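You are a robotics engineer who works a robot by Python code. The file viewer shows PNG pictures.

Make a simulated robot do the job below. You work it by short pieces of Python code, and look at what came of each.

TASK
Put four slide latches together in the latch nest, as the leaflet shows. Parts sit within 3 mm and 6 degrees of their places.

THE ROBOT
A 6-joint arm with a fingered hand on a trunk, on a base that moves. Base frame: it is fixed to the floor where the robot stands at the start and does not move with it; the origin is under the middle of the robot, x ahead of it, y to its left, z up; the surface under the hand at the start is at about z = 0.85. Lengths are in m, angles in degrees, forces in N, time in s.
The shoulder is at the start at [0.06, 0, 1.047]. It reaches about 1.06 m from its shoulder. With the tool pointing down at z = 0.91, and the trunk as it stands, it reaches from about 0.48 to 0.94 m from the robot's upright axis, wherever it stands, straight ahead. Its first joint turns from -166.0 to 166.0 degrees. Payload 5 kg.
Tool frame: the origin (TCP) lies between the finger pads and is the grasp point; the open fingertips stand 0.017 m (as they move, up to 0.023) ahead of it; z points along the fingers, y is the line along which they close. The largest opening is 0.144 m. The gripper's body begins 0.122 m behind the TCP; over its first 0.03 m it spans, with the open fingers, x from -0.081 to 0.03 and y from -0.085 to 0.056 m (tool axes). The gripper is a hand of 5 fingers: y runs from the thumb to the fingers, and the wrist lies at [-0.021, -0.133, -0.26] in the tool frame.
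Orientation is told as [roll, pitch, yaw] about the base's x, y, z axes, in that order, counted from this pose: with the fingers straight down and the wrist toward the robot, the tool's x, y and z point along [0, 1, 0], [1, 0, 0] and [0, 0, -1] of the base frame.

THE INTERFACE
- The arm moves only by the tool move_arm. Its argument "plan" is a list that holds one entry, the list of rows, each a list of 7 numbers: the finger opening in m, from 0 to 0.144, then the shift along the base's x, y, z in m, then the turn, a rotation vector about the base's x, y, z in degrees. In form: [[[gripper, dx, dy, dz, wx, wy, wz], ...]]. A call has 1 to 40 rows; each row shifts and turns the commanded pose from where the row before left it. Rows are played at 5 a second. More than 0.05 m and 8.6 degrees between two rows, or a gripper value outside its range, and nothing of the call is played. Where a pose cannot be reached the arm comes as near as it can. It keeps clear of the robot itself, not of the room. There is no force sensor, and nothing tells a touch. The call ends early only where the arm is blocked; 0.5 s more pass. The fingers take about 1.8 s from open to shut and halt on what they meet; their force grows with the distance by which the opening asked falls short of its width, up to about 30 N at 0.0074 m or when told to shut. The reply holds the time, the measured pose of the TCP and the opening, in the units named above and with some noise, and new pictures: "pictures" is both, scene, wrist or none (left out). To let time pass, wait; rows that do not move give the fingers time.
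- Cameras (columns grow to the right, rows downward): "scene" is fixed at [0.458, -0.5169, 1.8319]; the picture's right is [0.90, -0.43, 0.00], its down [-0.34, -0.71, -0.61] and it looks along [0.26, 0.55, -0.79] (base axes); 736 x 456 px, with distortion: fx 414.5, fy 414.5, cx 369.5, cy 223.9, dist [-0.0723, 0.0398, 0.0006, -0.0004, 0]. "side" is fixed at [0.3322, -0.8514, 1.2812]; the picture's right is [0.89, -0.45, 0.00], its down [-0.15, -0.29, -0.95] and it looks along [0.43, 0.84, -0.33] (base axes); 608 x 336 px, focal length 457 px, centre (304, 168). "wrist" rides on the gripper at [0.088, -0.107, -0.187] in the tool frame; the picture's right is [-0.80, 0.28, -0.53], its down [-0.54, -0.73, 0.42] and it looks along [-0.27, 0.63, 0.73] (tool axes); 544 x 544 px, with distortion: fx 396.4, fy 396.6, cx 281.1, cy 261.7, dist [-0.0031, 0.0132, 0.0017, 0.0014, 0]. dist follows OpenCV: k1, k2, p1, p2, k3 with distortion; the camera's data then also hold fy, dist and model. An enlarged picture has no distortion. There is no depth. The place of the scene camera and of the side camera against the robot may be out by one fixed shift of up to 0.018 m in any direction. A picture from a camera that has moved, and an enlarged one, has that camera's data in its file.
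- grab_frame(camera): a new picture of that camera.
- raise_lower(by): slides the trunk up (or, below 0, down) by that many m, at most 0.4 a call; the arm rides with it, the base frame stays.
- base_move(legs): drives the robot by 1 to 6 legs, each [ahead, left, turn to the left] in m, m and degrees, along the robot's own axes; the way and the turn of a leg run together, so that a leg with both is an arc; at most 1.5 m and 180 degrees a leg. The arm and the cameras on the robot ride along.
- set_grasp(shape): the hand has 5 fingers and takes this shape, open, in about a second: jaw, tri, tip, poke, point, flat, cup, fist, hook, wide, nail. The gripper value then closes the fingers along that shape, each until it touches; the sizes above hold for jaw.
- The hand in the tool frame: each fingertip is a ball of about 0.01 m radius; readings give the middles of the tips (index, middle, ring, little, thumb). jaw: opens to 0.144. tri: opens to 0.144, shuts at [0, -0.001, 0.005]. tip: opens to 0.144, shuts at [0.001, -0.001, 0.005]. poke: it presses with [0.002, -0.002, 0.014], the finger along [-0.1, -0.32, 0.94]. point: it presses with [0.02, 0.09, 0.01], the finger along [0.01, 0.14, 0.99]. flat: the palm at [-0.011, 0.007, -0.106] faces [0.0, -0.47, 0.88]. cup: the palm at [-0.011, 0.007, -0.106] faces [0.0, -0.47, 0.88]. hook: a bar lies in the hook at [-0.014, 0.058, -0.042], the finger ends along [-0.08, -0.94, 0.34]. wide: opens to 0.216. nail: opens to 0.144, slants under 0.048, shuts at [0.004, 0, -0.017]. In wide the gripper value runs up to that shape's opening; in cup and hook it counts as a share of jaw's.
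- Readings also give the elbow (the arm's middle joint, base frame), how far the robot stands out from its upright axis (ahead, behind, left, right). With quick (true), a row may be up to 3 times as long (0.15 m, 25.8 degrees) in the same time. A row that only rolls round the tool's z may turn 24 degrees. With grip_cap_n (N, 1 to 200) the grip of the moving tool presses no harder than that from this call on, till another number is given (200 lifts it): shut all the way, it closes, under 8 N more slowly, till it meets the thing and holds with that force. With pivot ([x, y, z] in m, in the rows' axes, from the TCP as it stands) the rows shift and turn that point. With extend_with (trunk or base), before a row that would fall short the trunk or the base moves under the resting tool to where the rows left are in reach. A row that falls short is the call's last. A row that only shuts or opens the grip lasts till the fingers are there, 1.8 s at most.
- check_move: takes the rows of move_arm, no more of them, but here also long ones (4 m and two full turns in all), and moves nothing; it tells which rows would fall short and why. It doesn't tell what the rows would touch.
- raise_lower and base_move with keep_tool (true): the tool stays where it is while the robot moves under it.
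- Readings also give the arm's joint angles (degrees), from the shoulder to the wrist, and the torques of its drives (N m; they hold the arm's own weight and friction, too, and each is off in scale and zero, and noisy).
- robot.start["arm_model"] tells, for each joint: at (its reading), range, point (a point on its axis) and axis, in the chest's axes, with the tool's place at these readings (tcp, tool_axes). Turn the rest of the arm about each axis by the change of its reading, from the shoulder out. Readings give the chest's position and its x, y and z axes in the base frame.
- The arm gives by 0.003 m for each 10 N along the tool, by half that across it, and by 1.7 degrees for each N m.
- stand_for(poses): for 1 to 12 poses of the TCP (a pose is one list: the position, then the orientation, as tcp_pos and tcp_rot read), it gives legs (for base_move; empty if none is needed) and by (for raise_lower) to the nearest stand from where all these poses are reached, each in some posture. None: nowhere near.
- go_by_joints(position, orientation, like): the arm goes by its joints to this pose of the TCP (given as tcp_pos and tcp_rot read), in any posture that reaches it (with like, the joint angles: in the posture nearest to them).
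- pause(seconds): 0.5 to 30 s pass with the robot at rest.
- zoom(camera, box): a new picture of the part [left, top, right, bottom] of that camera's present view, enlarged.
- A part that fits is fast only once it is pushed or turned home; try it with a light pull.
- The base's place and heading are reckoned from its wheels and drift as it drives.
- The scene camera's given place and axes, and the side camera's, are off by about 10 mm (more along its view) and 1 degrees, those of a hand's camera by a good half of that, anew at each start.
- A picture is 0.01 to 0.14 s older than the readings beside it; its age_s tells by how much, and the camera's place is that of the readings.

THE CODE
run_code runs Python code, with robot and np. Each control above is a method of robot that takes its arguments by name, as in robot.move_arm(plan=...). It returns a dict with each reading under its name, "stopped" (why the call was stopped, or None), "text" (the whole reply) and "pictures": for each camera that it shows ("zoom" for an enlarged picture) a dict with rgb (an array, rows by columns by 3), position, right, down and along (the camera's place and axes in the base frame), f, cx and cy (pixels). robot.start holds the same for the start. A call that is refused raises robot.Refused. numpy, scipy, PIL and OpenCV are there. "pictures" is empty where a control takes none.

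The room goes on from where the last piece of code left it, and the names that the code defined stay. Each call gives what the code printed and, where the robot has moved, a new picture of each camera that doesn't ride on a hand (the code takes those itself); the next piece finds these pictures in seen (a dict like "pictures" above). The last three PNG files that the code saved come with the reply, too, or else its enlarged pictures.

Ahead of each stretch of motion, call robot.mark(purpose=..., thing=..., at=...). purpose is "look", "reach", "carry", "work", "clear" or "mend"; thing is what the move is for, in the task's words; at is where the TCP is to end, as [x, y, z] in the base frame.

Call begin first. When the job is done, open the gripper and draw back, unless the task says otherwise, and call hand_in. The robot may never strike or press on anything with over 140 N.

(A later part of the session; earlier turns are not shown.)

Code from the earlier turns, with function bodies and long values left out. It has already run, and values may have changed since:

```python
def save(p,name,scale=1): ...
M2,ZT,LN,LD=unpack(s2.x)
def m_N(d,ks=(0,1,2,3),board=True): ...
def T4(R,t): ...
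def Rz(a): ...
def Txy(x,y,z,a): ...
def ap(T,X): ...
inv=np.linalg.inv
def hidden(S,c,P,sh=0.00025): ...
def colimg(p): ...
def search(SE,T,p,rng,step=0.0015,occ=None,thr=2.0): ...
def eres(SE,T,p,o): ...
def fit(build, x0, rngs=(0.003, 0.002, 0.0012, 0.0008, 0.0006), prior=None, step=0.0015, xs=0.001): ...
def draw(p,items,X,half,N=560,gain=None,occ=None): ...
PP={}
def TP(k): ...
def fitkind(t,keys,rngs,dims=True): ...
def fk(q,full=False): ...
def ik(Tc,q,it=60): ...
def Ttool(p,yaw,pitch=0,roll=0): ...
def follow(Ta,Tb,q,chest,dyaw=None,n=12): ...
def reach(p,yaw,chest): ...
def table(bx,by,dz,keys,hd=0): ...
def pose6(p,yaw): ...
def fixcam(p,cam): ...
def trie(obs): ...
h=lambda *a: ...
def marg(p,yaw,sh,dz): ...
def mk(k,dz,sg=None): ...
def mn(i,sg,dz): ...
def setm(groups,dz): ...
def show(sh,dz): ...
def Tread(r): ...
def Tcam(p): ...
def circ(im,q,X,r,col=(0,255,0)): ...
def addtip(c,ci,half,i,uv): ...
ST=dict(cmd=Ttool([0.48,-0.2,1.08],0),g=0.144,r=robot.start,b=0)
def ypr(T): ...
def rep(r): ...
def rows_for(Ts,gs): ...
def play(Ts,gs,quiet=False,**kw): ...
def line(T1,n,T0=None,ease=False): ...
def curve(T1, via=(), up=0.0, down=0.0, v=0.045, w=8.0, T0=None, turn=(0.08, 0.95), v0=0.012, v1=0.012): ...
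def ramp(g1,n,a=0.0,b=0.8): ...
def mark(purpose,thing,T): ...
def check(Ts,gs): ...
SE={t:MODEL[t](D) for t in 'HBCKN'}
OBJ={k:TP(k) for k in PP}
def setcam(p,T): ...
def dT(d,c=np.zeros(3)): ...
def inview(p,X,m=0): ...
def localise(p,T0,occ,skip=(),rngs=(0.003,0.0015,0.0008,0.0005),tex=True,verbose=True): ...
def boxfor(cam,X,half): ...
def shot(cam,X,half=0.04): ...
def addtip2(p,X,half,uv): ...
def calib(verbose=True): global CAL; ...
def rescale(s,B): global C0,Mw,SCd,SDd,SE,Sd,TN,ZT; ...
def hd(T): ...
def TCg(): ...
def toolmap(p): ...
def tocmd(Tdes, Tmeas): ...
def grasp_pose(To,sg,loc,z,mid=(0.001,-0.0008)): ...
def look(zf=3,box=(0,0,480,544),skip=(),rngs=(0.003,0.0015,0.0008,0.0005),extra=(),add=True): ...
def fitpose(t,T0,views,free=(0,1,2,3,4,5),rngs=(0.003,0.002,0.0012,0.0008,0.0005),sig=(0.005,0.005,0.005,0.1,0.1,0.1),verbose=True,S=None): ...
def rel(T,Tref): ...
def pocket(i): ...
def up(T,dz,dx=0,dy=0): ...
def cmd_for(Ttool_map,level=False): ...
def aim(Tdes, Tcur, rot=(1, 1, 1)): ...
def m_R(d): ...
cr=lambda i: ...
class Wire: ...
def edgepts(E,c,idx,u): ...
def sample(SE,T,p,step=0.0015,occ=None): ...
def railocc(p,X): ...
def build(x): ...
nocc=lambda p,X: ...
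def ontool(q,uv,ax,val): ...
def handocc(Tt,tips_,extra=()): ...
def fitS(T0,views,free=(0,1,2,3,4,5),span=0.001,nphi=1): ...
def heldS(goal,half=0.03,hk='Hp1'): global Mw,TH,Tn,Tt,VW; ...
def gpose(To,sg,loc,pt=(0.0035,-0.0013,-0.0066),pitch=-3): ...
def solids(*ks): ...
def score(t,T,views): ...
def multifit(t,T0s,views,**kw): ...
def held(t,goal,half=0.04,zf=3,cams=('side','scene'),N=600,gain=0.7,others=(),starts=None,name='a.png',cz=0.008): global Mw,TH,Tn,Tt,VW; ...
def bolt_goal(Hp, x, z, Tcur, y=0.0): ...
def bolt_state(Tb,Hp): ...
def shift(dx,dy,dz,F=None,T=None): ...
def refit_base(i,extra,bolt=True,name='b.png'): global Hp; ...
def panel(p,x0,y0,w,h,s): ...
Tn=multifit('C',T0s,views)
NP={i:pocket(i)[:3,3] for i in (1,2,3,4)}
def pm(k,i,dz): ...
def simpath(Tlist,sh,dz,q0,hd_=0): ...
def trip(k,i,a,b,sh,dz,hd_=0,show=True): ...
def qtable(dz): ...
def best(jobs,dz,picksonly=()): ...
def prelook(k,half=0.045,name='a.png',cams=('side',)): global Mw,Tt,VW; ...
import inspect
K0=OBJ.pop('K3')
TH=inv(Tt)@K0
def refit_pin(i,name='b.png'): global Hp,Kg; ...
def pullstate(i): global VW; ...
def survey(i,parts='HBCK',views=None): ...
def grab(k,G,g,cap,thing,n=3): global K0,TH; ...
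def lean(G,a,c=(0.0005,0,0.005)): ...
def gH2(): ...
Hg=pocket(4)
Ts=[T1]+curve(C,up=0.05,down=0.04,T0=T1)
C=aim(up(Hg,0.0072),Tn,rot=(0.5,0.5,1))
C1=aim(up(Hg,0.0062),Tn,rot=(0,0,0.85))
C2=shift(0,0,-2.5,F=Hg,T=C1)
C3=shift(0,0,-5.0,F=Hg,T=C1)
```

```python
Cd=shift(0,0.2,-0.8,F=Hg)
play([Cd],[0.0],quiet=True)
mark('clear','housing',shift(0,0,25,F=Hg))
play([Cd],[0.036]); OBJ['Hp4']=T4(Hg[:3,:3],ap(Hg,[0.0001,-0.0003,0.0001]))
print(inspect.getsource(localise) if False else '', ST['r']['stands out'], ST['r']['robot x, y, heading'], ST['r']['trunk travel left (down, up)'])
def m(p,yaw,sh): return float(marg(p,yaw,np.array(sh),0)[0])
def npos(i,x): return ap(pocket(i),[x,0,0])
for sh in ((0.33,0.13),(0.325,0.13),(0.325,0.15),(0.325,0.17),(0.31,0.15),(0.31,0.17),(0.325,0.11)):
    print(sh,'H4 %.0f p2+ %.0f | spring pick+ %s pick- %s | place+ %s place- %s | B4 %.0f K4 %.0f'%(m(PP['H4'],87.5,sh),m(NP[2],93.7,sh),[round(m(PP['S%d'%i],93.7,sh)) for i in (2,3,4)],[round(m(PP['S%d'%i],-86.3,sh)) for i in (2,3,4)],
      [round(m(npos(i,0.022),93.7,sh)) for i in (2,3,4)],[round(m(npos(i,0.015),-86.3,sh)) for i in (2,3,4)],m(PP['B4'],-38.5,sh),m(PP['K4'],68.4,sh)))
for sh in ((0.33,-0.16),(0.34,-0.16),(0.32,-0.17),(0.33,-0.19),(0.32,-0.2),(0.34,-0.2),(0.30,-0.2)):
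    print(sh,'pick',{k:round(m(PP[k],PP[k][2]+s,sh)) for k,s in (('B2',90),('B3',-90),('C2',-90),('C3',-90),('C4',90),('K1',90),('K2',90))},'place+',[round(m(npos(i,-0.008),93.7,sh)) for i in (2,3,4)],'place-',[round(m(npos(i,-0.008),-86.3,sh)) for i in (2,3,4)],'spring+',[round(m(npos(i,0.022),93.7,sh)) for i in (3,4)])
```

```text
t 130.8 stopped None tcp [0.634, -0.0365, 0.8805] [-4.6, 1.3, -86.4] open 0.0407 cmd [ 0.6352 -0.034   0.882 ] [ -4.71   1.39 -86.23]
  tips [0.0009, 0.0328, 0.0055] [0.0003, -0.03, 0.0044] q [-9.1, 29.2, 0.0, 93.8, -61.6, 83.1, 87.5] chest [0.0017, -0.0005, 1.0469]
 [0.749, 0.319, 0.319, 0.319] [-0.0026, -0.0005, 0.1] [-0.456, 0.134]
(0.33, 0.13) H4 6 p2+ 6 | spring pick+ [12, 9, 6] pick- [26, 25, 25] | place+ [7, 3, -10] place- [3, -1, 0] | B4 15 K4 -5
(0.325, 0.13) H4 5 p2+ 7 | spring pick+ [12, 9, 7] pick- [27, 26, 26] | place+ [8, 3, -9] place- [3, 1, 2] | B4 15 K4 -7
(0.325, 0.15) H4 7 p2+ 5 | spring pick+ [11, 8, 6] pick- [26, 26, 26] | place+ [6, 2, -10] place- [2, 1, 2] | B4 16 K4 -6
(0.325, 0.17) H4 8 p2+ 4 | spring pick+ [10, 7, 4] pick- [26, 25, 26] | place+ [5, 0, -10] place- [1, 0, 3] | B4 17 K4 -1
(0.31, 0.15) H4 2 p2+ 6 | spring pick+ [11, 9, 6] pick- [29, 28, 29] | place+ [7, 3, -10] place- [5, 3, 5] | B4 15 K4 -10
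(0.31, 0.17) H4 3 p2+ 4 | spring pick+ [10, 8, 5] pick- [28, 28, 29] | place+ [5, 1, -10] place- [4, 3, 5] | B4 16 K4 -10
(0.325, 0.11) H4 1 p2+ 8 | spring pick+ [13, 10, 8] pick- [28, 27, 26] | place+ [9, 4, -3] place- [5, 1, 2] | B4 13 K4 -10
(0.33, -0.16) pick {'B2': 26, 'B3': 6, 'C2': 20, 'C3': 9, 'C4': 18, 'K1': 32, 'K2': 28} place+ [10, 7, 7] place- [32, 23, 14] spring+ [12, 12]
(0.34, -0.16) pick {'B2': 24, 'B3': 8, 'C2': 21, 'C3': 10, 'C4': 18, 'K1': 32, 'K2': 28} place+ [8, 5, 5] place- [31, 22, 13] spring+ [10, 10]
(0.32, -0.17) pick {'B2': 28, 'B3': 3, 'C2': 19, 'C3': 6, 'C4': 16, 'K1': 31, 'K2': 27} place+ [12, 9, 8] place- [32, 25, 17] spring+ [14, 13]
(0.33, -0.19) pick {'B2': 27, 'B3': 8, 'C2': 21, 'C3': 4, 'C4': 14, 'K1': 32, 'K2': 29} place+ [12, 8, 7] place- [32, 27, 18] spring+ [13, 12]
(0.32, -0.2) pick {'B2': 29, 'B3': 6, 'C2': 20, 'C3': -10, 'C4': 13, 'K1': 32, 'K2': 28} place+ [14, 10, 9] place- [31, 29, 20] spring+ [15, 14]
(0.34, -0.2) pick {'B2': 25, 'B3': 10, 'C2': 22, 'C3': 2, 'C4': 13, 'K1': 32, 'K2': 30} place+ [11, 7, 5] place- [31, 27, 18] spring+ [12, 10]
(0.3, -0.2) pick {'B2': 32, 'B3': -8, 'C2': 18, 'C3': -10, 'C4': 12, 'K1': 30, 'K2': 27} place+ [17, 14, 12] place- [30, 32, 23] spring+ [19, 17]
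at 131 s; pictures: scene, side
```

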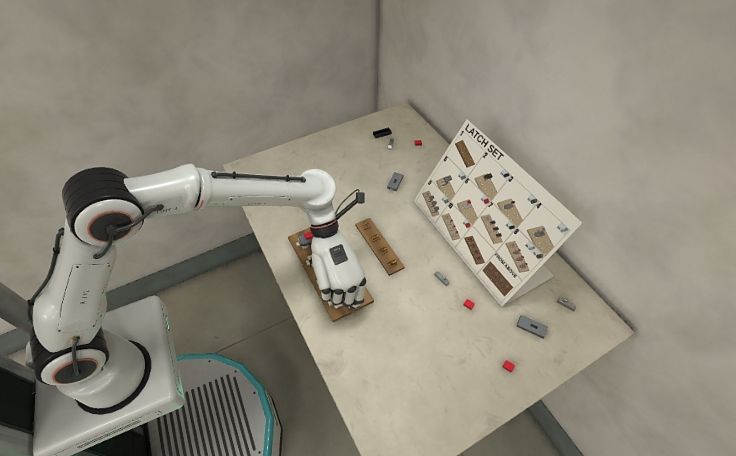

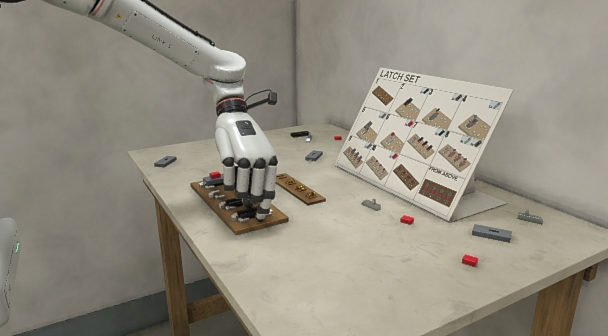

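```python
def Tbase(r=None):
    x,y,h=(r or ST['r'])['robot x, y, heading']; return T4(Rz(h),[x,y,0])
def stand(sh,h=3.6): return T4(Rz(h),[sh[0]-0.06*np.cos(np.radians(h)),sh[1]-0.06*np.sin(np.radians(h)),0])
L1=stand((0.325,0.135))
G=grasp_pose(OBJ['H4'],90,(0.0005,0),ZT+0.0165,mid=(0.0008,-0.001))
Ch=cmd_for(G); Ch[2,3]=0.95
Cp=Tbase()@inv(L1)@Ch; print(Cp[:3,3],ypr(Cp))
Cu=shift(0,0,20,F=Hg); Ts=[shift(0,0,8,F=Hg),Cu]+curve(Cp,up=0.06,down=0.0,T0=Cu,v0=0.025,w=8.3)
print(np.array([np.r_[T[:3,3],ypr(T)] for T in Ts]).round(3))
check(Ts,[0.046]*len(Ts))
q=np.array(ST['r']['joint angles'])[[0,1,3,4,5,6]]
print(simpath(Ts,(0.06,0),0,q).round(0))
```

```text
[0.773 0.346 0.95 ] [ 0.     0.    84.045]
[[  0.635  -0.034   0.89   -4.713   1.388 -86.229]
 [  0.635  -0.034   0.902  -4.713   1.388 -86.229]
 [  0.638  -0.026   0.932  -4.713   1.388 -86.229]
 [  0.645  -0.006   0.945  -4.502   1.326 -78.598]
 [  0.652   0.013   0.951  -4.275   1.259 -70.382]
 [  0.659   0.032   0.953  -4.047   1.192 -62.167]
 [  0.665   0.049   0.955  -3.82    1.125 -53.951]
 [  0.671   0.066   0.956  -3.592   1.058 -45.735]
 [  0.677   0.082   0.956  -3.365   0.991 -37.519]
 [  0.683   0.097   0.956  -3.138   0.924 -29.304]
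 [  0.688   0.112   0.956  -2.91    0.857 -21.088]
 [  0.694   0.127   0.956  -2.683   0.79  -12.872]
 [  0.699   0.142   0.956  -2.455   0.723  -4.656]
 [  0.704   0.157   0.955  -2.228   0.656   3.559]
 [  0.71    0.172   0.955  -2.001   0.589  11.775]
 [  0.715   0.187   0.955  -1.773   0.522  19.991]
 [  0.721   0.202   0.954  -1.546   0.455  28.206]
 [  0.727   0.218   0.954  -1.318   0.388  36.422]
 [  0.732   0.234   0.954  -1.091   0.321  44.638]
 [  0.738   0.251   0.953  -0.863   0.254  52.854]
 [  0.745   0.268   0.952  -0.636   0.187  61.069]
 [  0.752   0.287   0.952  -0.409   0.12   69.285]
 [  0.759   0.307   0.951  -0.181   0.053  77.501]
 [  0.767   0.33    0.951   0.      0.     84.045]
 [  0.773   0.346   0.95    0.      0.     84.045]]
[[  -9.   29.   93.  -62.   84.   86.    0.]
 [  -9.   28.   92.  -62.   86.   85.    0.]
 [ -10.   27.   90.  -63.   90.   81.    0.]
 [ -12.   25.   91.  -63.   87.   78.    0.]
 [ -14.   23.   92.  -62.   82.   75.    0.]
 [ -15.   22.   94.  -62.   77.   72.    0.]
 [ -16.   21.   95.  -60.   71.   69.    0.]
 [ -17.   20.   97.  -59.   65.   65.    0.]
 [ -17.   19.   98.  -57.   59.   61.    0.]
 [ -17.   18.   99.  -54.   53.   55.    0.]
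 [ -17.   18.  100.  -50.   47.   49.    0.]
 [ -16.   18.  100.  -44.   41.   40.    0.]
 [ -16.   18.   99.  -36.   37.   29.    0.]
 [ -15.   19.   98.  -26.   33.   15.    0.]
 [ -14.   20.   97.  -15.   31.   -1.    0.]
 [ -14.   22.   94.   -3.   32.  -19.    0.]
 [ -13.   24.   91.    7.   35.  -36.    0.]
 [ -13.   27.   87.   14.   39.  -50.    0.]
 [ -12.   30.   82.   18.   45.  -63.    0.]
 [ -12.   34.   77.   19.   52.  -73.    0.]
 [ -13.   38.   69.   19.   60.  -82.    0.]
 [ -13.   44.   60.   17.   69.  -89.    0.]
 [ -14.   51.   48.   13.   79.  -96.    0.]
 [ -15.   62.   30.    8.   91. -101.    0.]
 [ -16.   71.   12.    4.   99.  -98.    0.]]
at 131 s; pictures: scene, side
```

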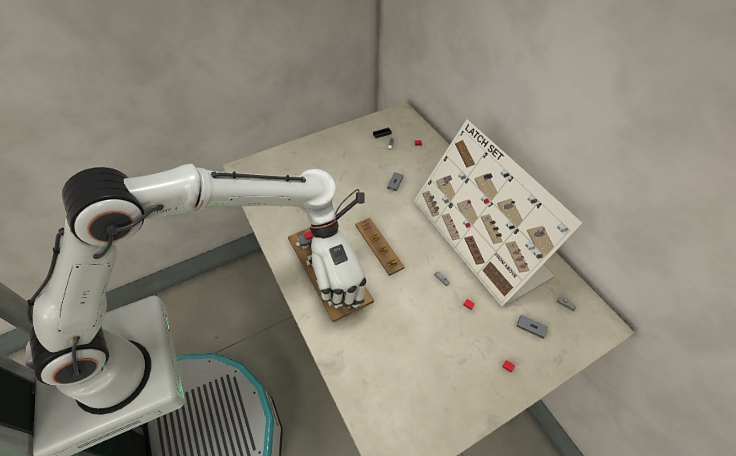

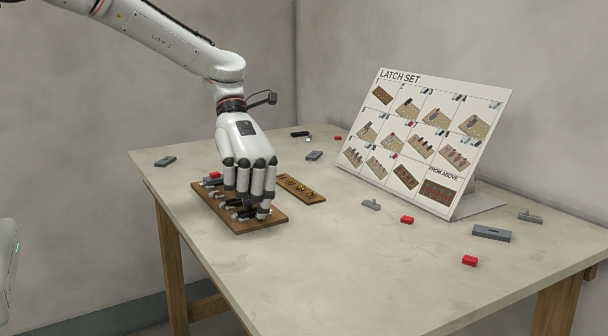

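```python
print(robot.start['arm_model'] if False else [ (j['range']) for j in robot.start['arm_model']['joints']] if 'joints' in robot.start['arm_model'] else robot.start['arm_model'])
G=grasp_pose(OBJ['H4'],90,(0.0005,0),ZT+0.0165,mid=(0.0008,-0.001)); Ch=G.copy(); Ch[2,3]+=0.025
P2=grasp_pose(pocket(2),90,(0.0005,0),ZT+0.0285,mid=(0.0008,-0.001)); P2h=P2.copy(); P2h[2,3]+=0.04
for sh in ((0.325,0.135),(0.33,0.135),(0.33,0.15),(0.328,0.165)):
    a=simpath([Ch,G],sh,0,[-16,55,45,10,85,-98],3.6); b=simpath([P2h,P2],sh,0,[20,0,125,10,80,-140],3.6)
    print(sh,a.round(0).tolist(),b.round(0).tolist())
```

```text
{'at': [37.85, -13.6, 0.0, 117.47, 13.77, 57.49, -67.13], 'range': [[-164.0, 164.0], [-84.0, 118.0], [0.0, 0.0], [2.0, 147.0], [-164.0, 164.0], [-164.0, 164.0], [-172.0, 172.0]], 'point': [[0.0597, 0.0, -0.1714], [0.0597, 0.0, 0.0003], [0.0399, 0.0153, 0.1034], [0.0239, 0.0277, 0.3533], [0.132, -0.0562, 0.3598], [0.3458, -0.2224, 0.293], [0.388, -0.2225, 0.2371]], 'axis': [[0.0003, 0.0, -1.0], [0.6136, 0.7896, 0.0002], [0.0, 0.0, 0.0], [0.6136, 0.7896, 0.0002], [0.7667, -0.5957, -0.2395], [0.9385, 0.3358, 0.0805], [0.6018, -0.0009, -0.7987]], 'slides': [False, False, False, False, False, False, False], 'tcp': [0.4792, -0.2013, 0.0328], 'tool_axes': [[0.0008, 1.0, -0.0004], [1.0, -0.0008, -0.0001], [-0.0001, -0.0004, -1.0]]}
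(0.325, 0.135) [[-16.0, 67.0, 29.0, 11.0, 86.0, -100.0, 0.0], [-16.0, 67.0, 32.0, 13.0, 83.0, -101.0, 0.0]] [[29.0, -3.0, 131.0, 7.0, 89.0, -161.0, 0.0], [29.0, 1.0, 133.0, 10.0, 82.0, -162.0, 0.0]]
(0.33, 0.135) [[-16.0, 64.0, 33.0, 12.0, 84.0, -100.0, 0.0], [-16.0, 65.0, 35.0, 14.0, 81.0, -101.0, 0.0]] [[30.0, -4.0, 132.0, 6.0, 89.0, -161.0, 0.0], [30.0, 1.0, 134.0, 10.0, 82.0, -162.0, 0.0]]
(0.33, 0.15) [[-15.0, 62.0, 37.0, 13.0, 83.0, -102.0, 0.0], [-15.0, 63.0, 39.0, 14.0, 80.0, -103.0, 0.0]] [[32.0, -3.0, 131.0, 5.0, 91.0, -163.0, 0.0], [32.0, 2.0, 133.0, 9.0, 84.0, -164.0, 0.0]]
(0.328, 0.165) [[-14.0, 61.0, 38.0, 13.0, 83.0, -104.0, 0.0], [-14.0, 62.0, 40.0, 15.0, 80.0, -104.0, 0.0]] [[33.0, -1.0, 129.0, 4.0, 92.0, -165.0, 0.0], [33.0, 3.0, 131.0, 7.0, 85.0, -165.0, 0.0]]
at 131 s; pictures: none, as the robot has not moved
```

```python
L1=stand((0.328,0.138))
Ch=cmd_for(G); Ch[:3,3]+=[-0.04,-0.02,0]; Ch[2,3]=0.94; Ch[:3,:3]=Rz(-12)@Ch[:3,:3]
Cp=Tbase()@inv(L1)@Ch; print(Cp[:3,3],ypr(Cp))
Cu=shift(0,0,20,F=Hg); Ts=[shift(0,0,8,F=Hg),Cu]+curve(Cp,up=0.06,down=0.0,T0=Cu,v0=0.025,w=8.3)
mark('reach','housing',cmd_for(G))
play(Ts,[0.036]*2+[0.046]*(len(Ts)-2))
survey(4); survey(3)
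def leg_to(L):
    A=inv(Tbase())@L; th=hd(A); d=Rz(-th/2)@A[:3,3]; s=np.sinc(np.radians(th)/2/np.pi); return [float(d[0]/s),float(d[1]/s),float(th)]
print(leg_to(L1))
```

```text
[0.7286 0.3257 0.94  ] [ 0.     0.    72.045]
t 136.2 stopped None tcp [0.7287, 0.3218, 0.9392] [0.1, -0.1, 71.7] open 0.0451 cmd [0.7286 0.3257 0.94  ] [ 0.    0.   72.04]
  tips [0.0009, 0.0328, 0.0055] [-0.0006, -0.0344, 0.0038] q [-16.4, 42.5, 0.0, 64.2, 18.8, 65.8, -89.6] chest [0.0004, 0.0004, 1.0472]
Hp4 [-0.52  0.8   0.1   0.    0.    0.01] score 0.72
Hp3 [0.16 0.01 0.1  0.   0.   0.13] score 0.75
[0.2749696091408608, 0.12594232597617006, 3.5000000000000004]
at 136 s; pictures: scene, side, 1125_zoom.png, 1126_zoom.png, 1127_zoom.png
```

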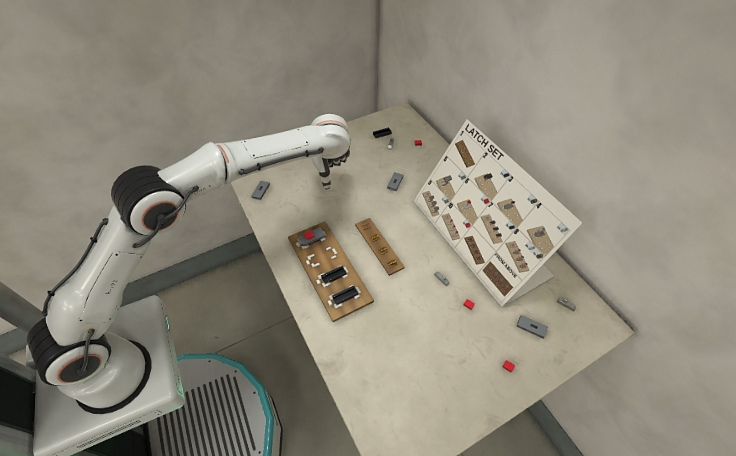

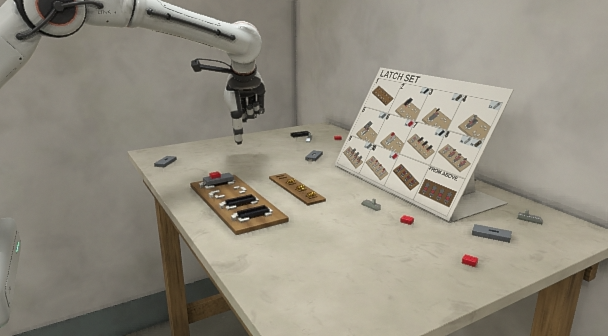

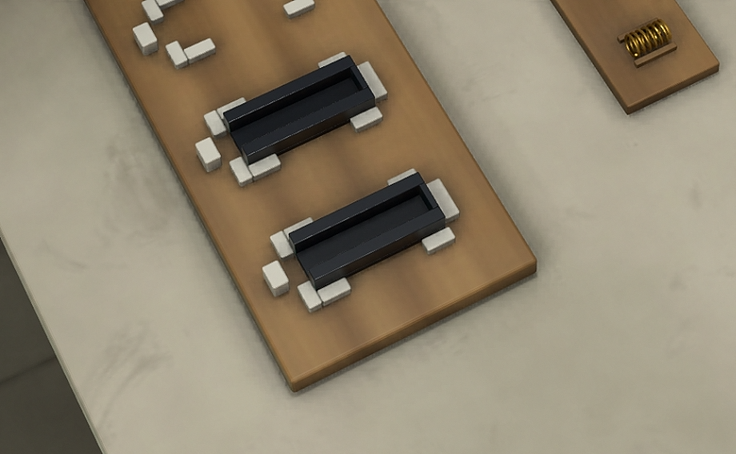

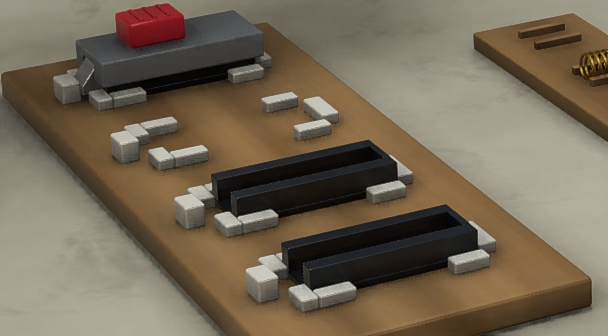

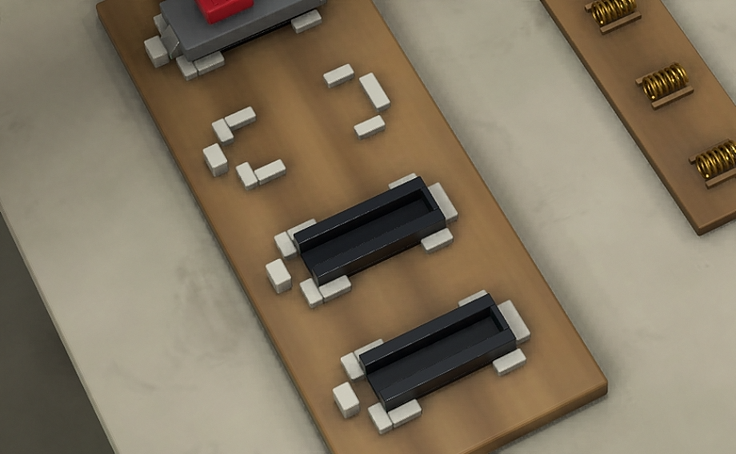

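```python
def Tchest(r):
    ax=np.array(r['chest axes']); return T4(ax.T if True else ax,r['chest position'])
def drive(L):
    r0=ST['r']; B0=Tbase(r0); leg=leg_to(L)
    r=robot.base_move(legs=[leg]); print('stopped',r['stopped'],r['robot x, y, heading'],r['tcp_pos'],r['tcp_rot'],r['chest position'])
    ST['cmd']=Tbase(r)@inv(B0)@ST['cmd']; ST['r']=r; ST['b']+=1
    print('cmd',ST['cmd'][:3,3],ypr(ST['cmd'])); return r
r=drive(L1)
print(r['text'][:600])
```

```text
stopped None [0.273, 0.1341, 3.7] [0.9773, 0.5013, 0.9393] [0.0, 0.0, 75.4] [0.2748, 0.1328, 1.0463]
cmd [0.9823 0.5055 0.94  ] [ 0.     0.    75.645]
time_s: 138.3
tcp_pos: [0.9773, 0.5013, 0.9393]
tcp_rot: [0.0, 0.0, 75.4]
opening: 0.0451
shape: tip
fingertips: [[0.0009, 0.0328, 0.0055], [-0.0124, -0.0059, -0.0662], [-0.0352, -0.0099, -0.0779], [-0.0513, -0.0106, -0.088], [-0.0006, -0.0344, 0.0038]]
joint angles: [-16.3, 42.3, 0.0, 64.4, 18.8, 65.7, -89.6]
joint torques: [0.39, -33.34, -1.14, -15.95, 2.11, 0.12, -0.09]
elbow: [0.5824, 0.2283, 1.2804]
trunk travel left (down, up): [-0.456, 0.134]
robot x, y, heading: [0.273, 0.1341, 3.7]
stands out: [0.822, 0.319, 0.393, 0.319]
chest position: [0.2748, 0.1328, 1.0463]
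chest axes: [[0.9979,
at 138 s; pictures: scene, side
```

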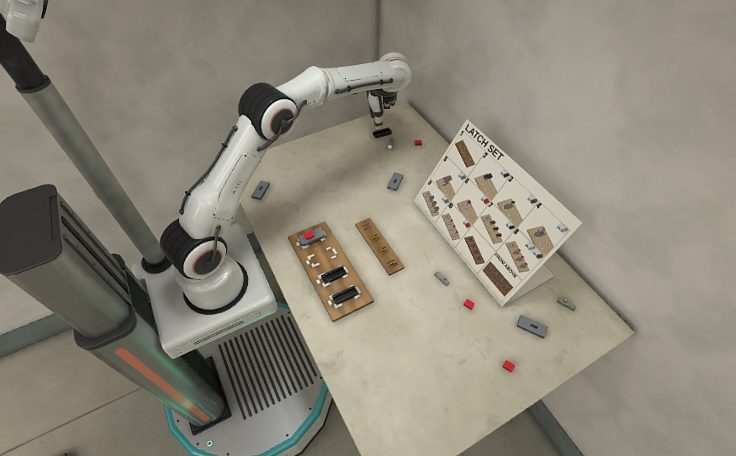

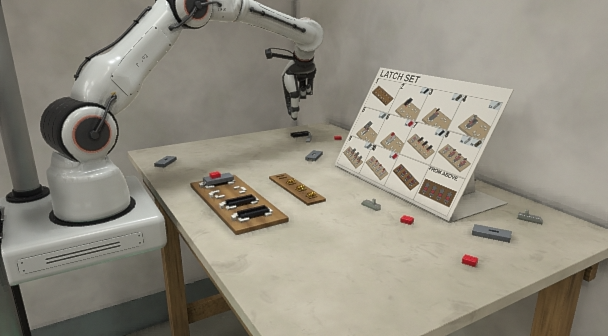

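```python
ST['cmd'][:3,3]=[0.9785,0.5035,0.940]
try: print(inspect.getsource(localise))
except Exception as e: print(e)
Mw,Tt=look(rngs=(0.012,0.008,0.005,0.003,0.0015,0.0008,0.0005),add=False)
occ=handocc(Tt,ST['r']['fingertips'])
X=np.array([1.04,0.48,ZT]); im=draw(Mw,[(SE[k[0]],OBJ[k]) for k in ('H4','B4','K4')],X,0.11,1100,0.8,occ); save(im,'a.png'); save(Mw,'b.png',0.6)
```

```text
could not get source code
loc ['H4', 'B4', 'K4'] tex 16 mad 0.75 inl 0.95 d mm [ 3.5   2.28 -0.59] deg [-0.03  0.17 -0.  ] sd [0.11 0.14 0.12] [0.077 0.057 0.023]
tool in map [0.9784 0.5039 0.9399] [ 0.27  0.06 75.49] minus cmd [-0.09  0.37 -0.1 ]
at 138 s; pictures: a.png, b.png
```

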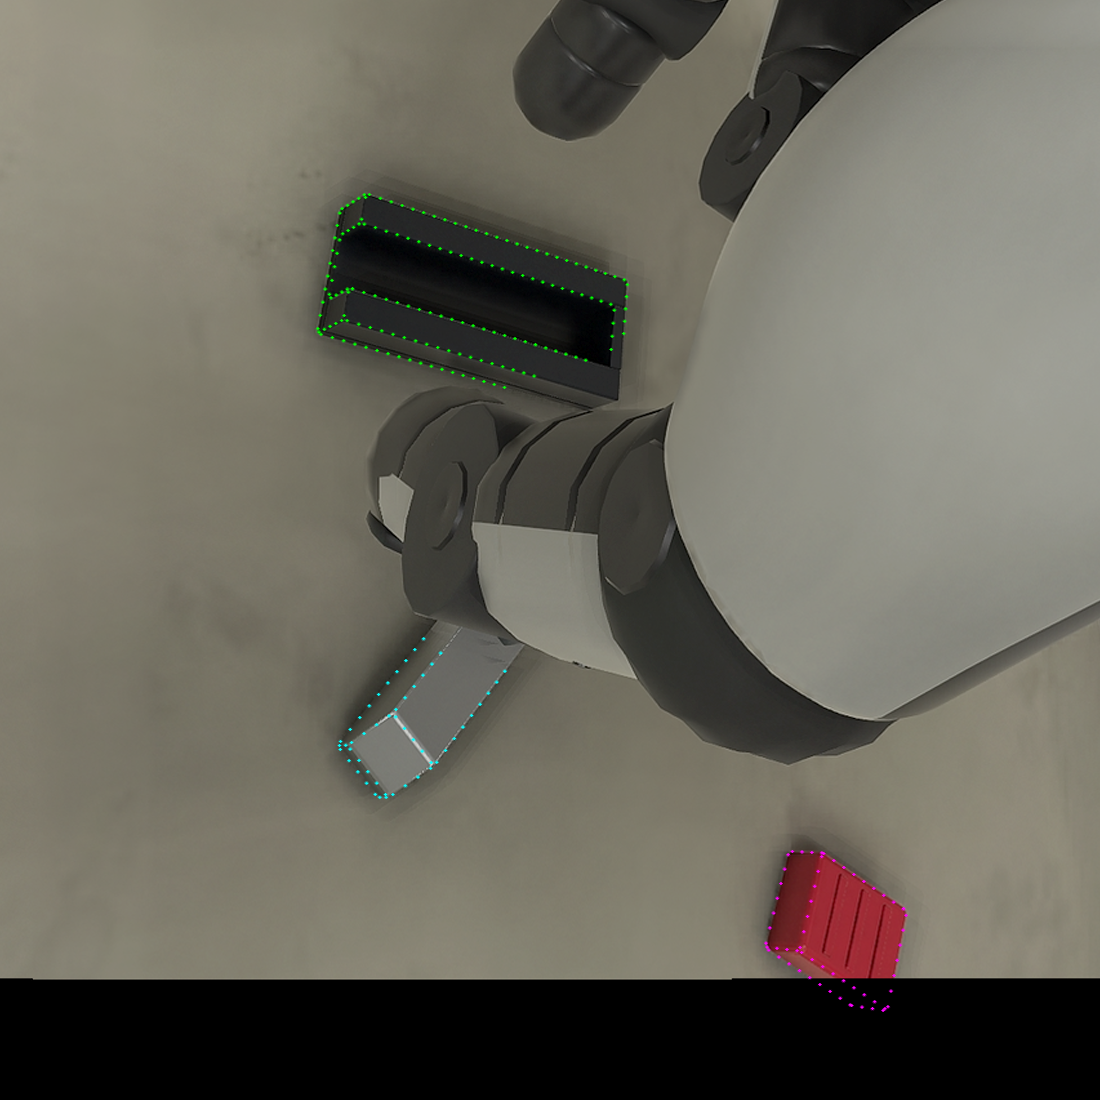

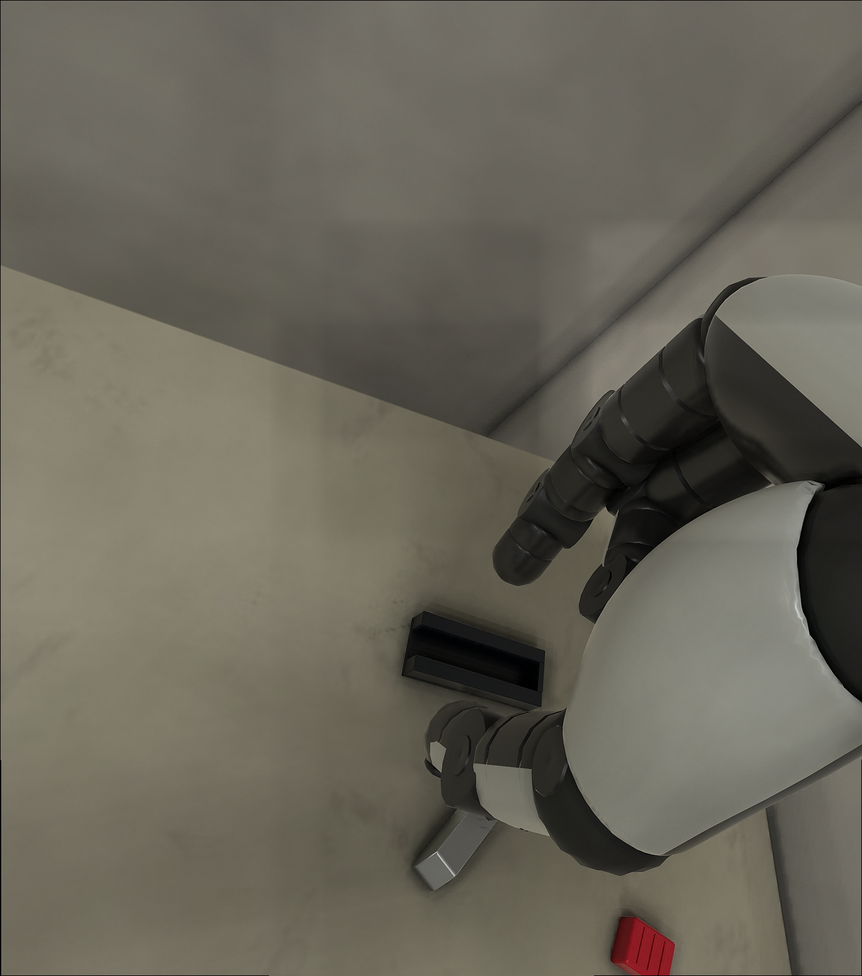

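```python
ST['corr']=T4(np.eye(3),[0.0033,0.0022,-0.0003])
G=grasp_pose(OBJ['H4'],90,(0.0005,0),ZT+0.0165,mid=(0.0008,-0.001))
C=Ttool(ST['cmd'][:3,3]+G[:3,3]-Tt[:3,3]+[0,0,0.022],ypr(ST['cmd'])[2]+ypr(G)[2]-ypr(Tt)[2])
Ts=curve(C,down=0.01,v=0.025); check(Ts,[0.04]*len(Ts))
play(Ts,[0.04]*len(Ts))
prelook('H4')
```

```text
t 139.6 stopped None tcp [1.0175, 0.5216, 0.8896] [0.0, -0.1, 87.4] open 0.0391 cmd [1.0172 0.5233 0.89  ] [ 0.   0.  87.7]
  tips [-0.0005, 0.03, 0.0061] [-0.0002, -0.0309, 0.0032] q [-16.0, 61.9, 0.0, 37.3, 13.2, 82.1, -101.2] chest [0.2754, 0.1327, 1.0464]
loc ['B4'] tex 18 mad 0.59 inl 0.96 d mm [-0.61 -0.49 -0.14] deg [-0.1   0.01 -0.14] sd [0.1  0.07 0.16] [0.105 0.1   0.044]
tool in map [1.0176 0.5244 0.8898] [ 0.1  -0.   87.55] minus cmd [ 0.46  1.15 -0.24]
H4 moved [-0.04 -0.13  0.    0.    0.    0.09] score 0.75
at 140 s; pictures: scene, side, a.png
```

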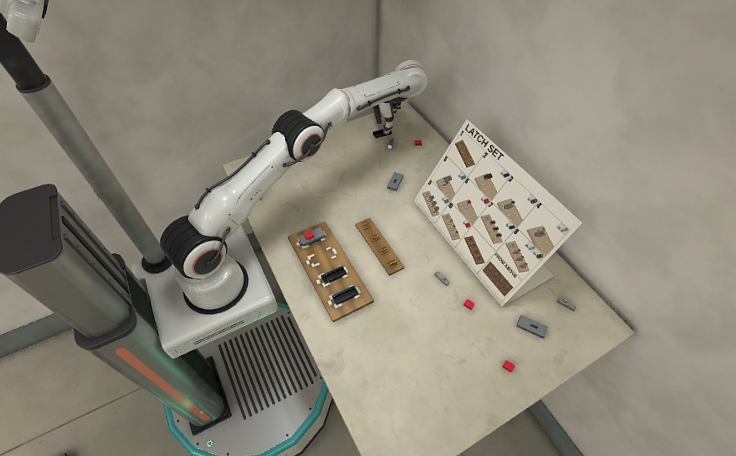

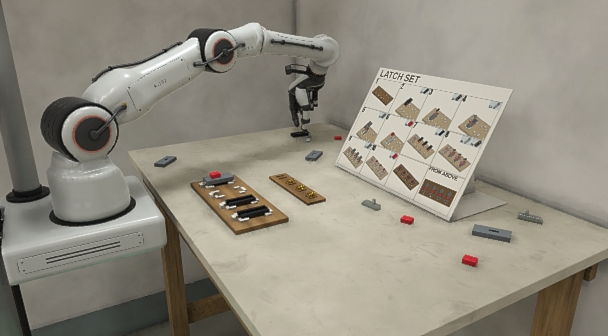

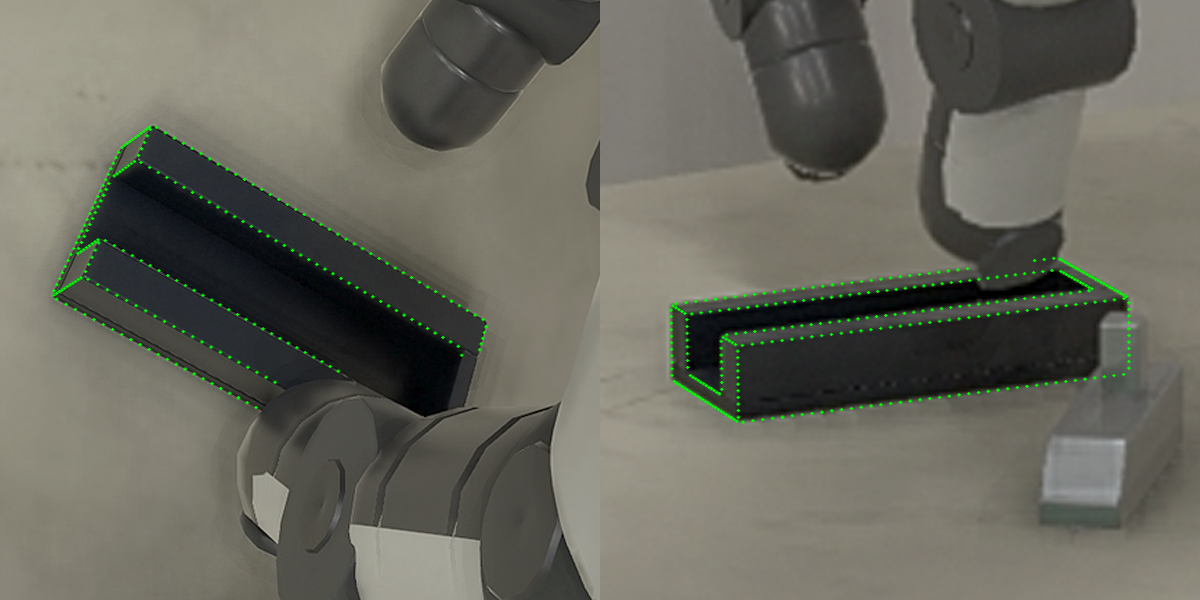

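```python
G=grasp_pose(OBJ['H4'],90,(0.0005,0),ZT+0.0165,mid=(0.0008,-0.001))
grab('H4',G,0.04,10,'housing')
held('H',K0,half=0.05,cams=('side',),others=('B4',)); print('TH',rel(TH,np.eye(4)))
Hg=pocket(2)
C=aim(up(Hg,0.012),Tn,rot=(0.5,0.5,1)); print(C[:3,3],ypr(C))
T1=ST['cmd'].copy(); T1[2,3]+=0.007; T2=ST['cmd'].copy(); T2[:3,3]+=[-0.003,0,0.02]
Ts=[T1,T2]+curve(C,up=0.045,down=0.05,T0=T2,v0=0.02); print(np.array([np.r_[T[:3,3],ypr(T)] for T in Ts]).round(3))
check(Ts,[0]*len(Ts))
def sim(Ts):
    r=ST['r']; h=r['robot x, y, heading'][2]; c=r['chest position']
    return simpath(Ts,(c[0]+0.06*np.cos(np.radians(h)),c[1]+0.06*np.sin(np.radians(h))),c[2]-1.047,np.array(r['joint angles'])[[0,1,3,4,5,6]],h)
print(sim(Ts).round(0))
```

```text
t 142.3 stopped None tcp [1.0163, 0.5196, 0.8676] [0.0, -0.2, 87.3] open 0.021 cmd [1.0166 0.5224 0.8682] [ 0.   0.  87.7]
  tips [0.0005, 0.0189, 0.0058] [0.0002, -0.0231, 0.0042] q [-15.9, 62.0, 0.0, 40.2, 15.2, 79.0, -102.1] chest [0.2753, 0.1327, 1.0464]
loc ['B4'] tex 9 mad 0.57 inl 0.95 d mm [-0.72 -1.21 -0.59] deg [ 0.04  0.13 -0.08] sd [0.1  0.04 0.14] [0.131 0.142 0.061]
tool in map [1.0168 0.5236 0.8675] [ 0.13 -0.29 87.49] minus cmd [ 0.23  1.26 -0.69]
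scores [np.float64(0.74)]
moved in hand [-0.35 -1.23  0.75 -0.13 -0.01  1.49]
vs goal [-0.62 -1.04  0.29  0.16  0.12  1.34]
TH [  1.65  -2.23  15.75 179.87   0.01 178.51]
[0.6269 0.1075 0.8917] [-0.0595  0.0801 92.4143]
[[ 1.017  0.522  0.875  0.     0.    87.698]
 [ 1.014  0.522  0.888  0.     0.    87.698]
 [ 1.008  0.516  0.911  0.     0.    87.698]
 [ 0.984  0.491  0.925 -0.001  0.002 87.794]
 [ 0.955  0.46   0.931 -0.005  0.007 88.102]
 [ 0.926  0.428  0.933 -0.01   0.013 88.454]
 [ 0.897  0.397  0.935 -0.014  0.019 88.839]
 [ 0.868  0.366  0.936 -0.02   0.026 89.25 ]
 [ 0.839  0.335  0.937 -0.025  0.034 89.677]
 [ 0.81   0.303  0.938 -0.03   0.041 90.112]
 [ 0.78   0.272  0.938 -0.036  0.048 90.546]
 [ 0.751  0.241  0.938 -0.041  0.056 90.97 ]
 [ 0.722  0.21   0.938 -0.046  0.062 91.375]
 [ 0.693  0.179  0.937 -0.051  0.069 91.752]
 [ 0.664  0.148  0.933 -0.055  0.075 92.092]
 [ 0.641  0.123  0.924 -0.059  0.079 92.343]
 [ 0.628  0.109  0.907 -0.06   0.08  92.414]
 [ 0.627  0.108  0.892 -0.06   0.08  92.414]]
[[ -16.   62.   39.   14.   80. -102.    0.]
 [ -16.   61.   39.   14.   81. -101.    0.]
 [ -16.   58.   42.   13.   82. -102.    0.]
 [ -15.   49.   55.   16.   78. -104.    0.]
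 [ -13.   41.   67.   18.   76. -108.    0.]
 [ -11.   35.   77.   20.   74. -112.    0.]
 [  -9.   29.   86.   21.   73. -116.    0.]
 [  -6.   24.   94.   22.   73. -120.    0.]
 [  -3.   19.  101.   22.   73. -124.    0.]
 [  -0.   15.  107.   21.   74. -128.    0.]
 [   3.   10.  112.   20.   76. -133.    0.]
 [   7.    6.  117.   19.   78. -137.    0.]
 [  12.    3.  122.   17.   81. -142.    0.]
 [  17.   -1.  126.   14.   84. -147.    0.]
 [  23.   -3.  129.   11.   87. -153.    0.]
 [  27.   -4.  132.    8.   88. -158.    0.]
 [  30.   -3.  133.    8.   87. -161.    0.]
 [  31.   -2.  134.    9.   84. -162.    0.]]
at 142 s; pictures: scene, side, a.png
```

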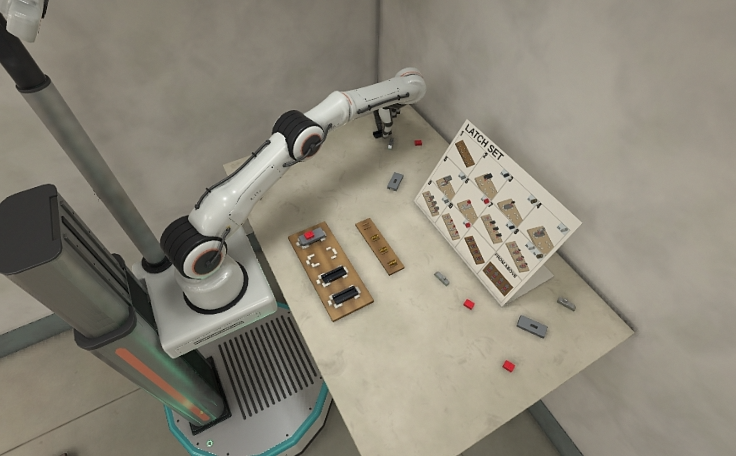

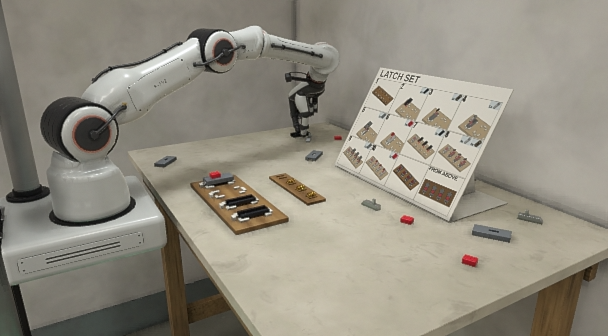

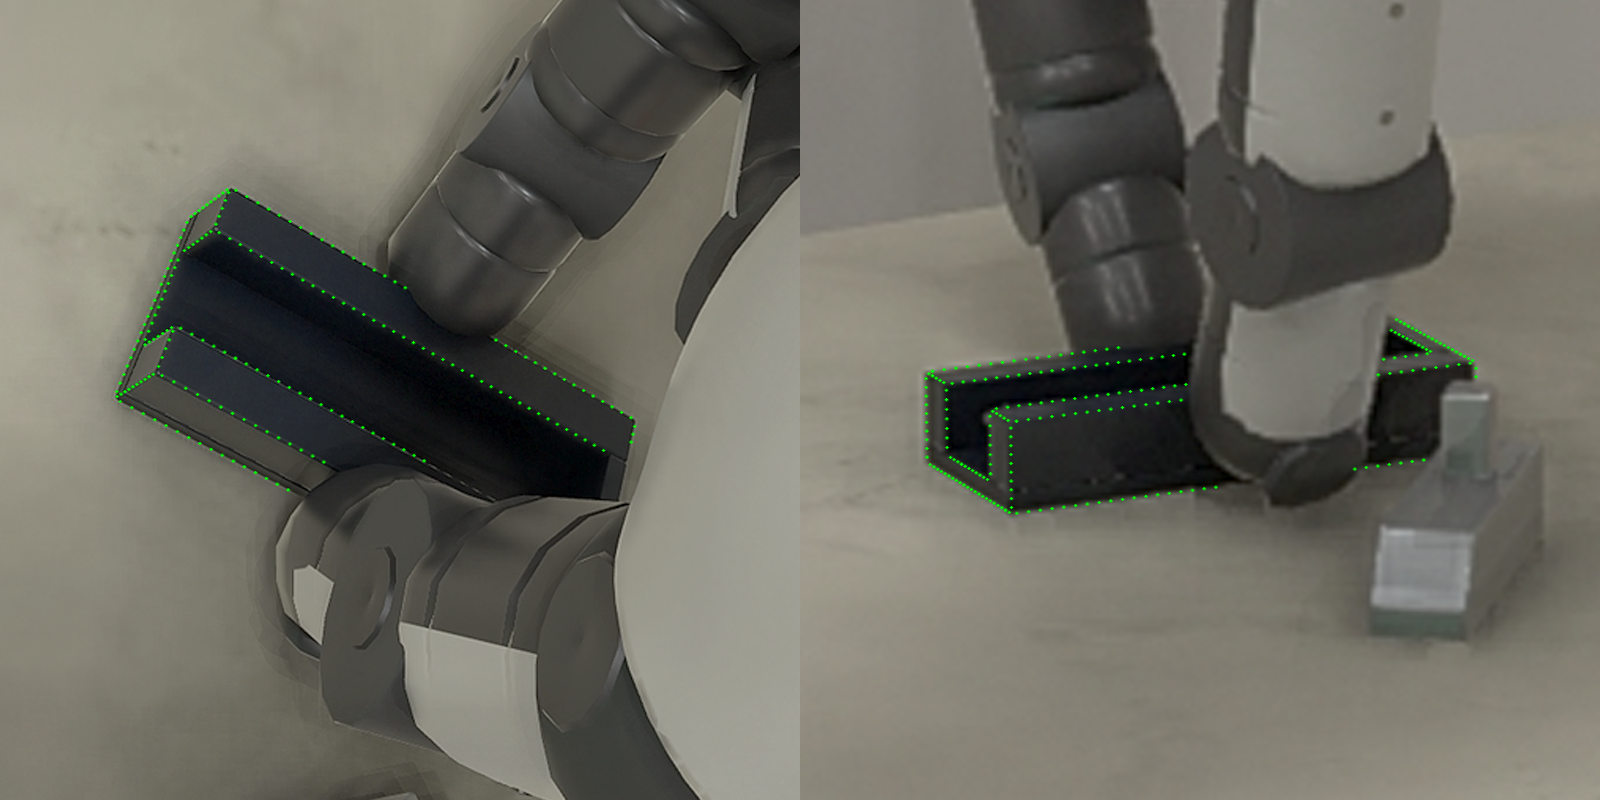

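```python
mark('carry','housing',shift(0,0,-12,F=Hg,T=C))
play(Ts,[0.0]*len(Ts))
Mw,Tt=look(rngs=(0.006,0.003,0.0015,0.0008,0.0005),extra=[(SE['H'][0],TH)])
ST.pop('corr'); calib()
held('H',Hg,half=0.05,cams=('side','scene'),starts=[[0,0,0,0,0.08,0],[0,0,0,0,-0.08,0]]); print('TH',rel(TH,np.eye(4)))
```

```text
t 146.4 stopped None tcp [0.6269, 0.1055, 0.8905] [-0.1, -0.1, 92.2] open 0.0207 cmd [0.6269 0.1075 0.8917] [-0.06  0.08 92.41]
  tips [0.0005, 0.0189, 0.0058] [0.001, -0.0238, 0.0039] q [30.7, -1.2, 0.0, 134.1, 9.6, 84.0, -161.7] chest [0.273, 0.1324, 1.0479]
loc ['C4', 'N', 'R', 'Cp1', 'Bp1', 'Hp1', 'Kp1', 'Hp3'] tex 43 mad 0.85 inl 0.90 d mm [-2.33 -1.41  0.93] deg [-0.06  0.02 -0.17] sd [0.02 0.02 0.03] [0.009 0.019 0.005]
tool in map [0.6266 0.1077 0.8904] [-0.06 -0.05 92.24] minus cmd [-0.38  0.14 -1.38]
scale 0.9989581099326342 0.00033195523875940324 
dC [ 0.0001 -0.0042 -0.0004 -0.0016  0.0065  0.0039] [0.0003 0.0002 0.0003 0.0003 0.0002 0.0003] 
B [[ 0.0006 -0.0019  0.0002 -0.0004 -0.0004 -0.0026]
 [-0.0002 -0.003  -0.0001  0.0003 -0.0006 -0.0004]] [0.0001 0.0001 0.0005 0.0002 0.0002 0.0003]
[[-0.4   0.9  -0.    0.07 -0.05  0.03]
 [ 0.55  0.62  0.63  0.2  -0.04 -0.07]
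 [ 0.48 -0.22  1.79 -0.03  0.04 -0.09]
 [-0.19 -0.3   0.73 -0.02  0.06 -0.  ]
 [-0.97 -0.5  -0.1  -0.1  -0.05 -0.05]
 [ 0.81  0.88 -0.9  -0.08 -0.    0.03]
 [ 0.4   1.62  0.92  0.   -0.   -0.  ]
 [ 0.22  0.25  0.67  0.14  0.12 -0.03]
 [ 0.34  0.32  0.4   0.06  0.09  0.09]
 [ 0.15  0.77  0.   -0.03 -0.04 -0.01]
 [ 0.12  0.01 -0.46  0.11  0.09  0.05]
 [-0.41 -0.92  0.44  0.01 -0.02 -0.05]]
tips mm [[-1.3, -0.7], [-1.7, -0.2], [-0.3, -1.6], [-1.0, -1.2], [-0.2, -3.5], [0.7, -0.6], [-0.7, 0.3], [-0.7, -0.2], [0.9, 2.2], [-0.3, 0.9], [-1.4, -0.1]]
loc ['C4', 'N', 'R', 'Cp1', 'Bp1', 'Hp1', 'Kp1', 'Hp3'] tex 49 mad 0.83 inl 0.90 d mm [-0.38 -0.91  0.44] deg [ 0.01 -0.02 -0.05] sd [0.02 0.02 0.03] [0.009 0.019 0.005]
tool in map [0.6264 0.1076 0.8902] [-0.08 -0.07 92.23] minus cmd [-0.52  0.05 -1.51]
scores [np.float64(0.69), np.float64(0.69), np.float64(0.69)]
moved in hand [ 0.18  0.31 -0.32  1.32  0.02 -1.08]
vs goal [-0.61 -0.89 10.86  1.26 -0.07 -1.06]
TH [   1.48   -1.92   16.07 -178.81   -0.01  179.59]
at 146 s; pictures: scene, side, a.png
```

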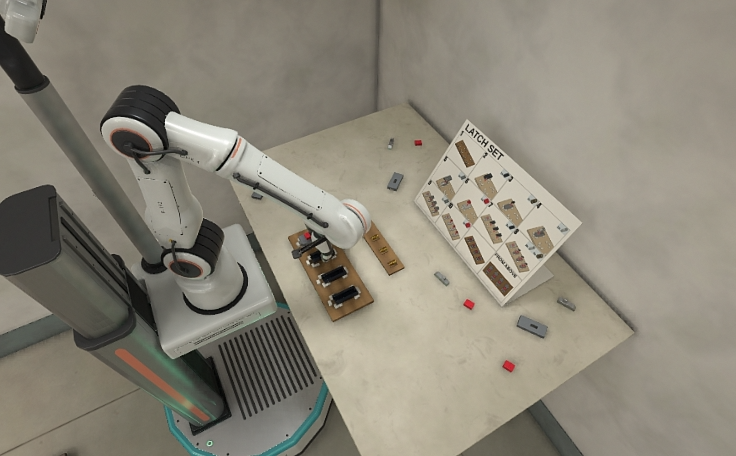

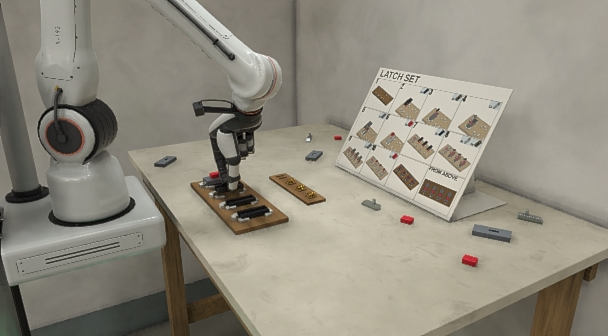

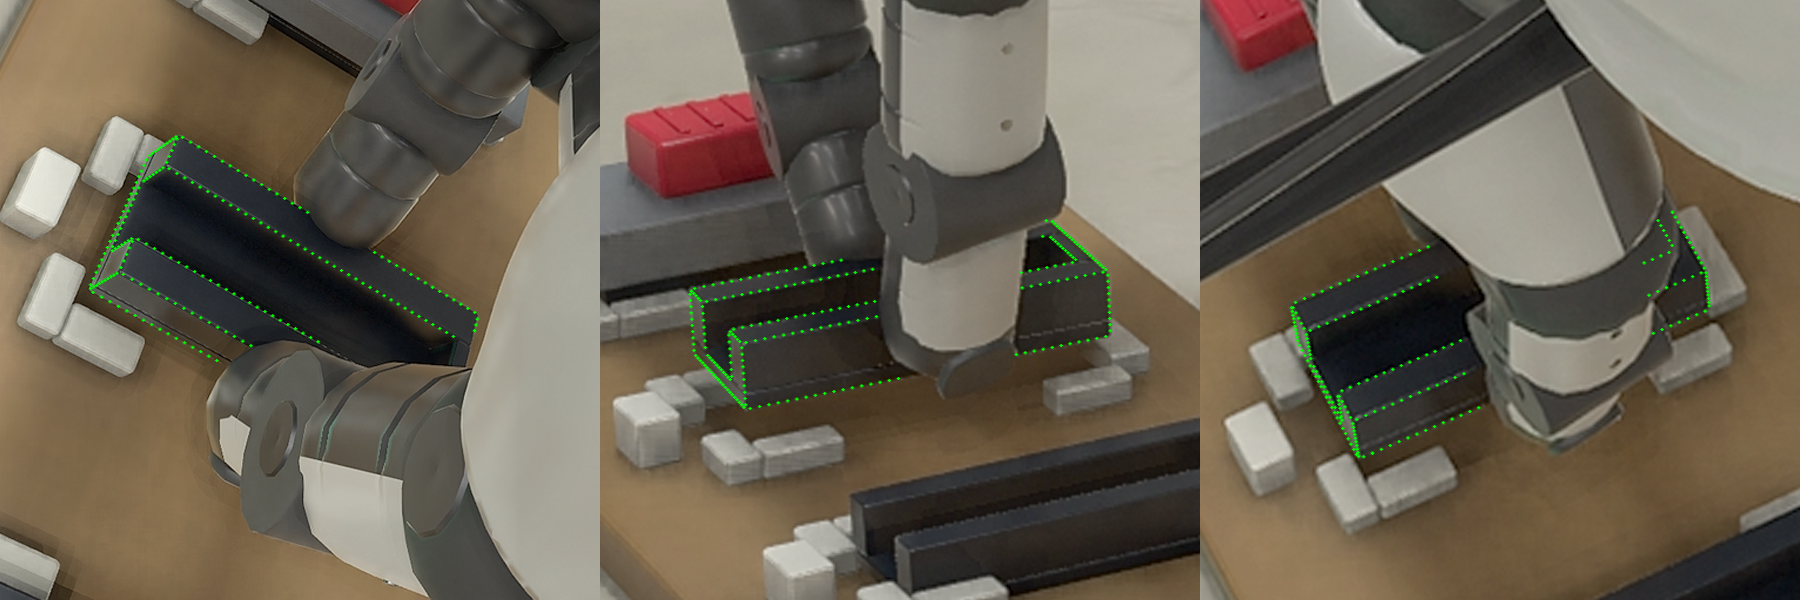

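```python
C=aim(up(Hg,0.0068),Tn,rot=(0.4,0.5,1)); 
play(line(C,2),[0.0]*2)
held('H',Hg,half=0.05,cams=('side',),others=('Hp3',)); print('TH',rel(TH,np.eye(4)))
```

```text
t 147.2 stopped None tcp [0.6272, 0.1053, 0.8868] [0.1, 0.4, 93.2] open 0.0207 cmd [0.6275 0.1086 0.8877] [-0.02  0.58 93.47]
  tips [0.0005, 0.0189, 0.0058] [0.001, -0.0238, 0.0039] q [30.1, -0.7, 0.0, 133.9, 9.2, 83.6, -161.7] chest [0.273, 0.1324, 1.0479]
loc ['C4', 'N', 'R', 'Cp1', 'Bp1', 'Hp1', 'Kp1', 'Hp3'] tex 33 mad 0.85 inl 0.89 d mm [-0.62  0.34  0.23] deg [-0.05 -0.01  0.04] sd [0.02 0.02 0.04] [0.01  0.026 0.006]
tool in map [0.6268 0.1076 0.8871] [ 0.17  0.39 93.17] minus cmd [-0.66 -0.97 -0.58]
scores [np.float64(0.7)]
moved in hand [-0.01 -0.03  0.01 -0.04  0.01 -0.  ]
vs goal [-0.28 -1.03  7.75  0.77  0.2  -0.12]
TH [   1.49   -1.95   16.06 -178.84   -0.02  179.59]
at 147 s; pictures: scene, side, a.png
```

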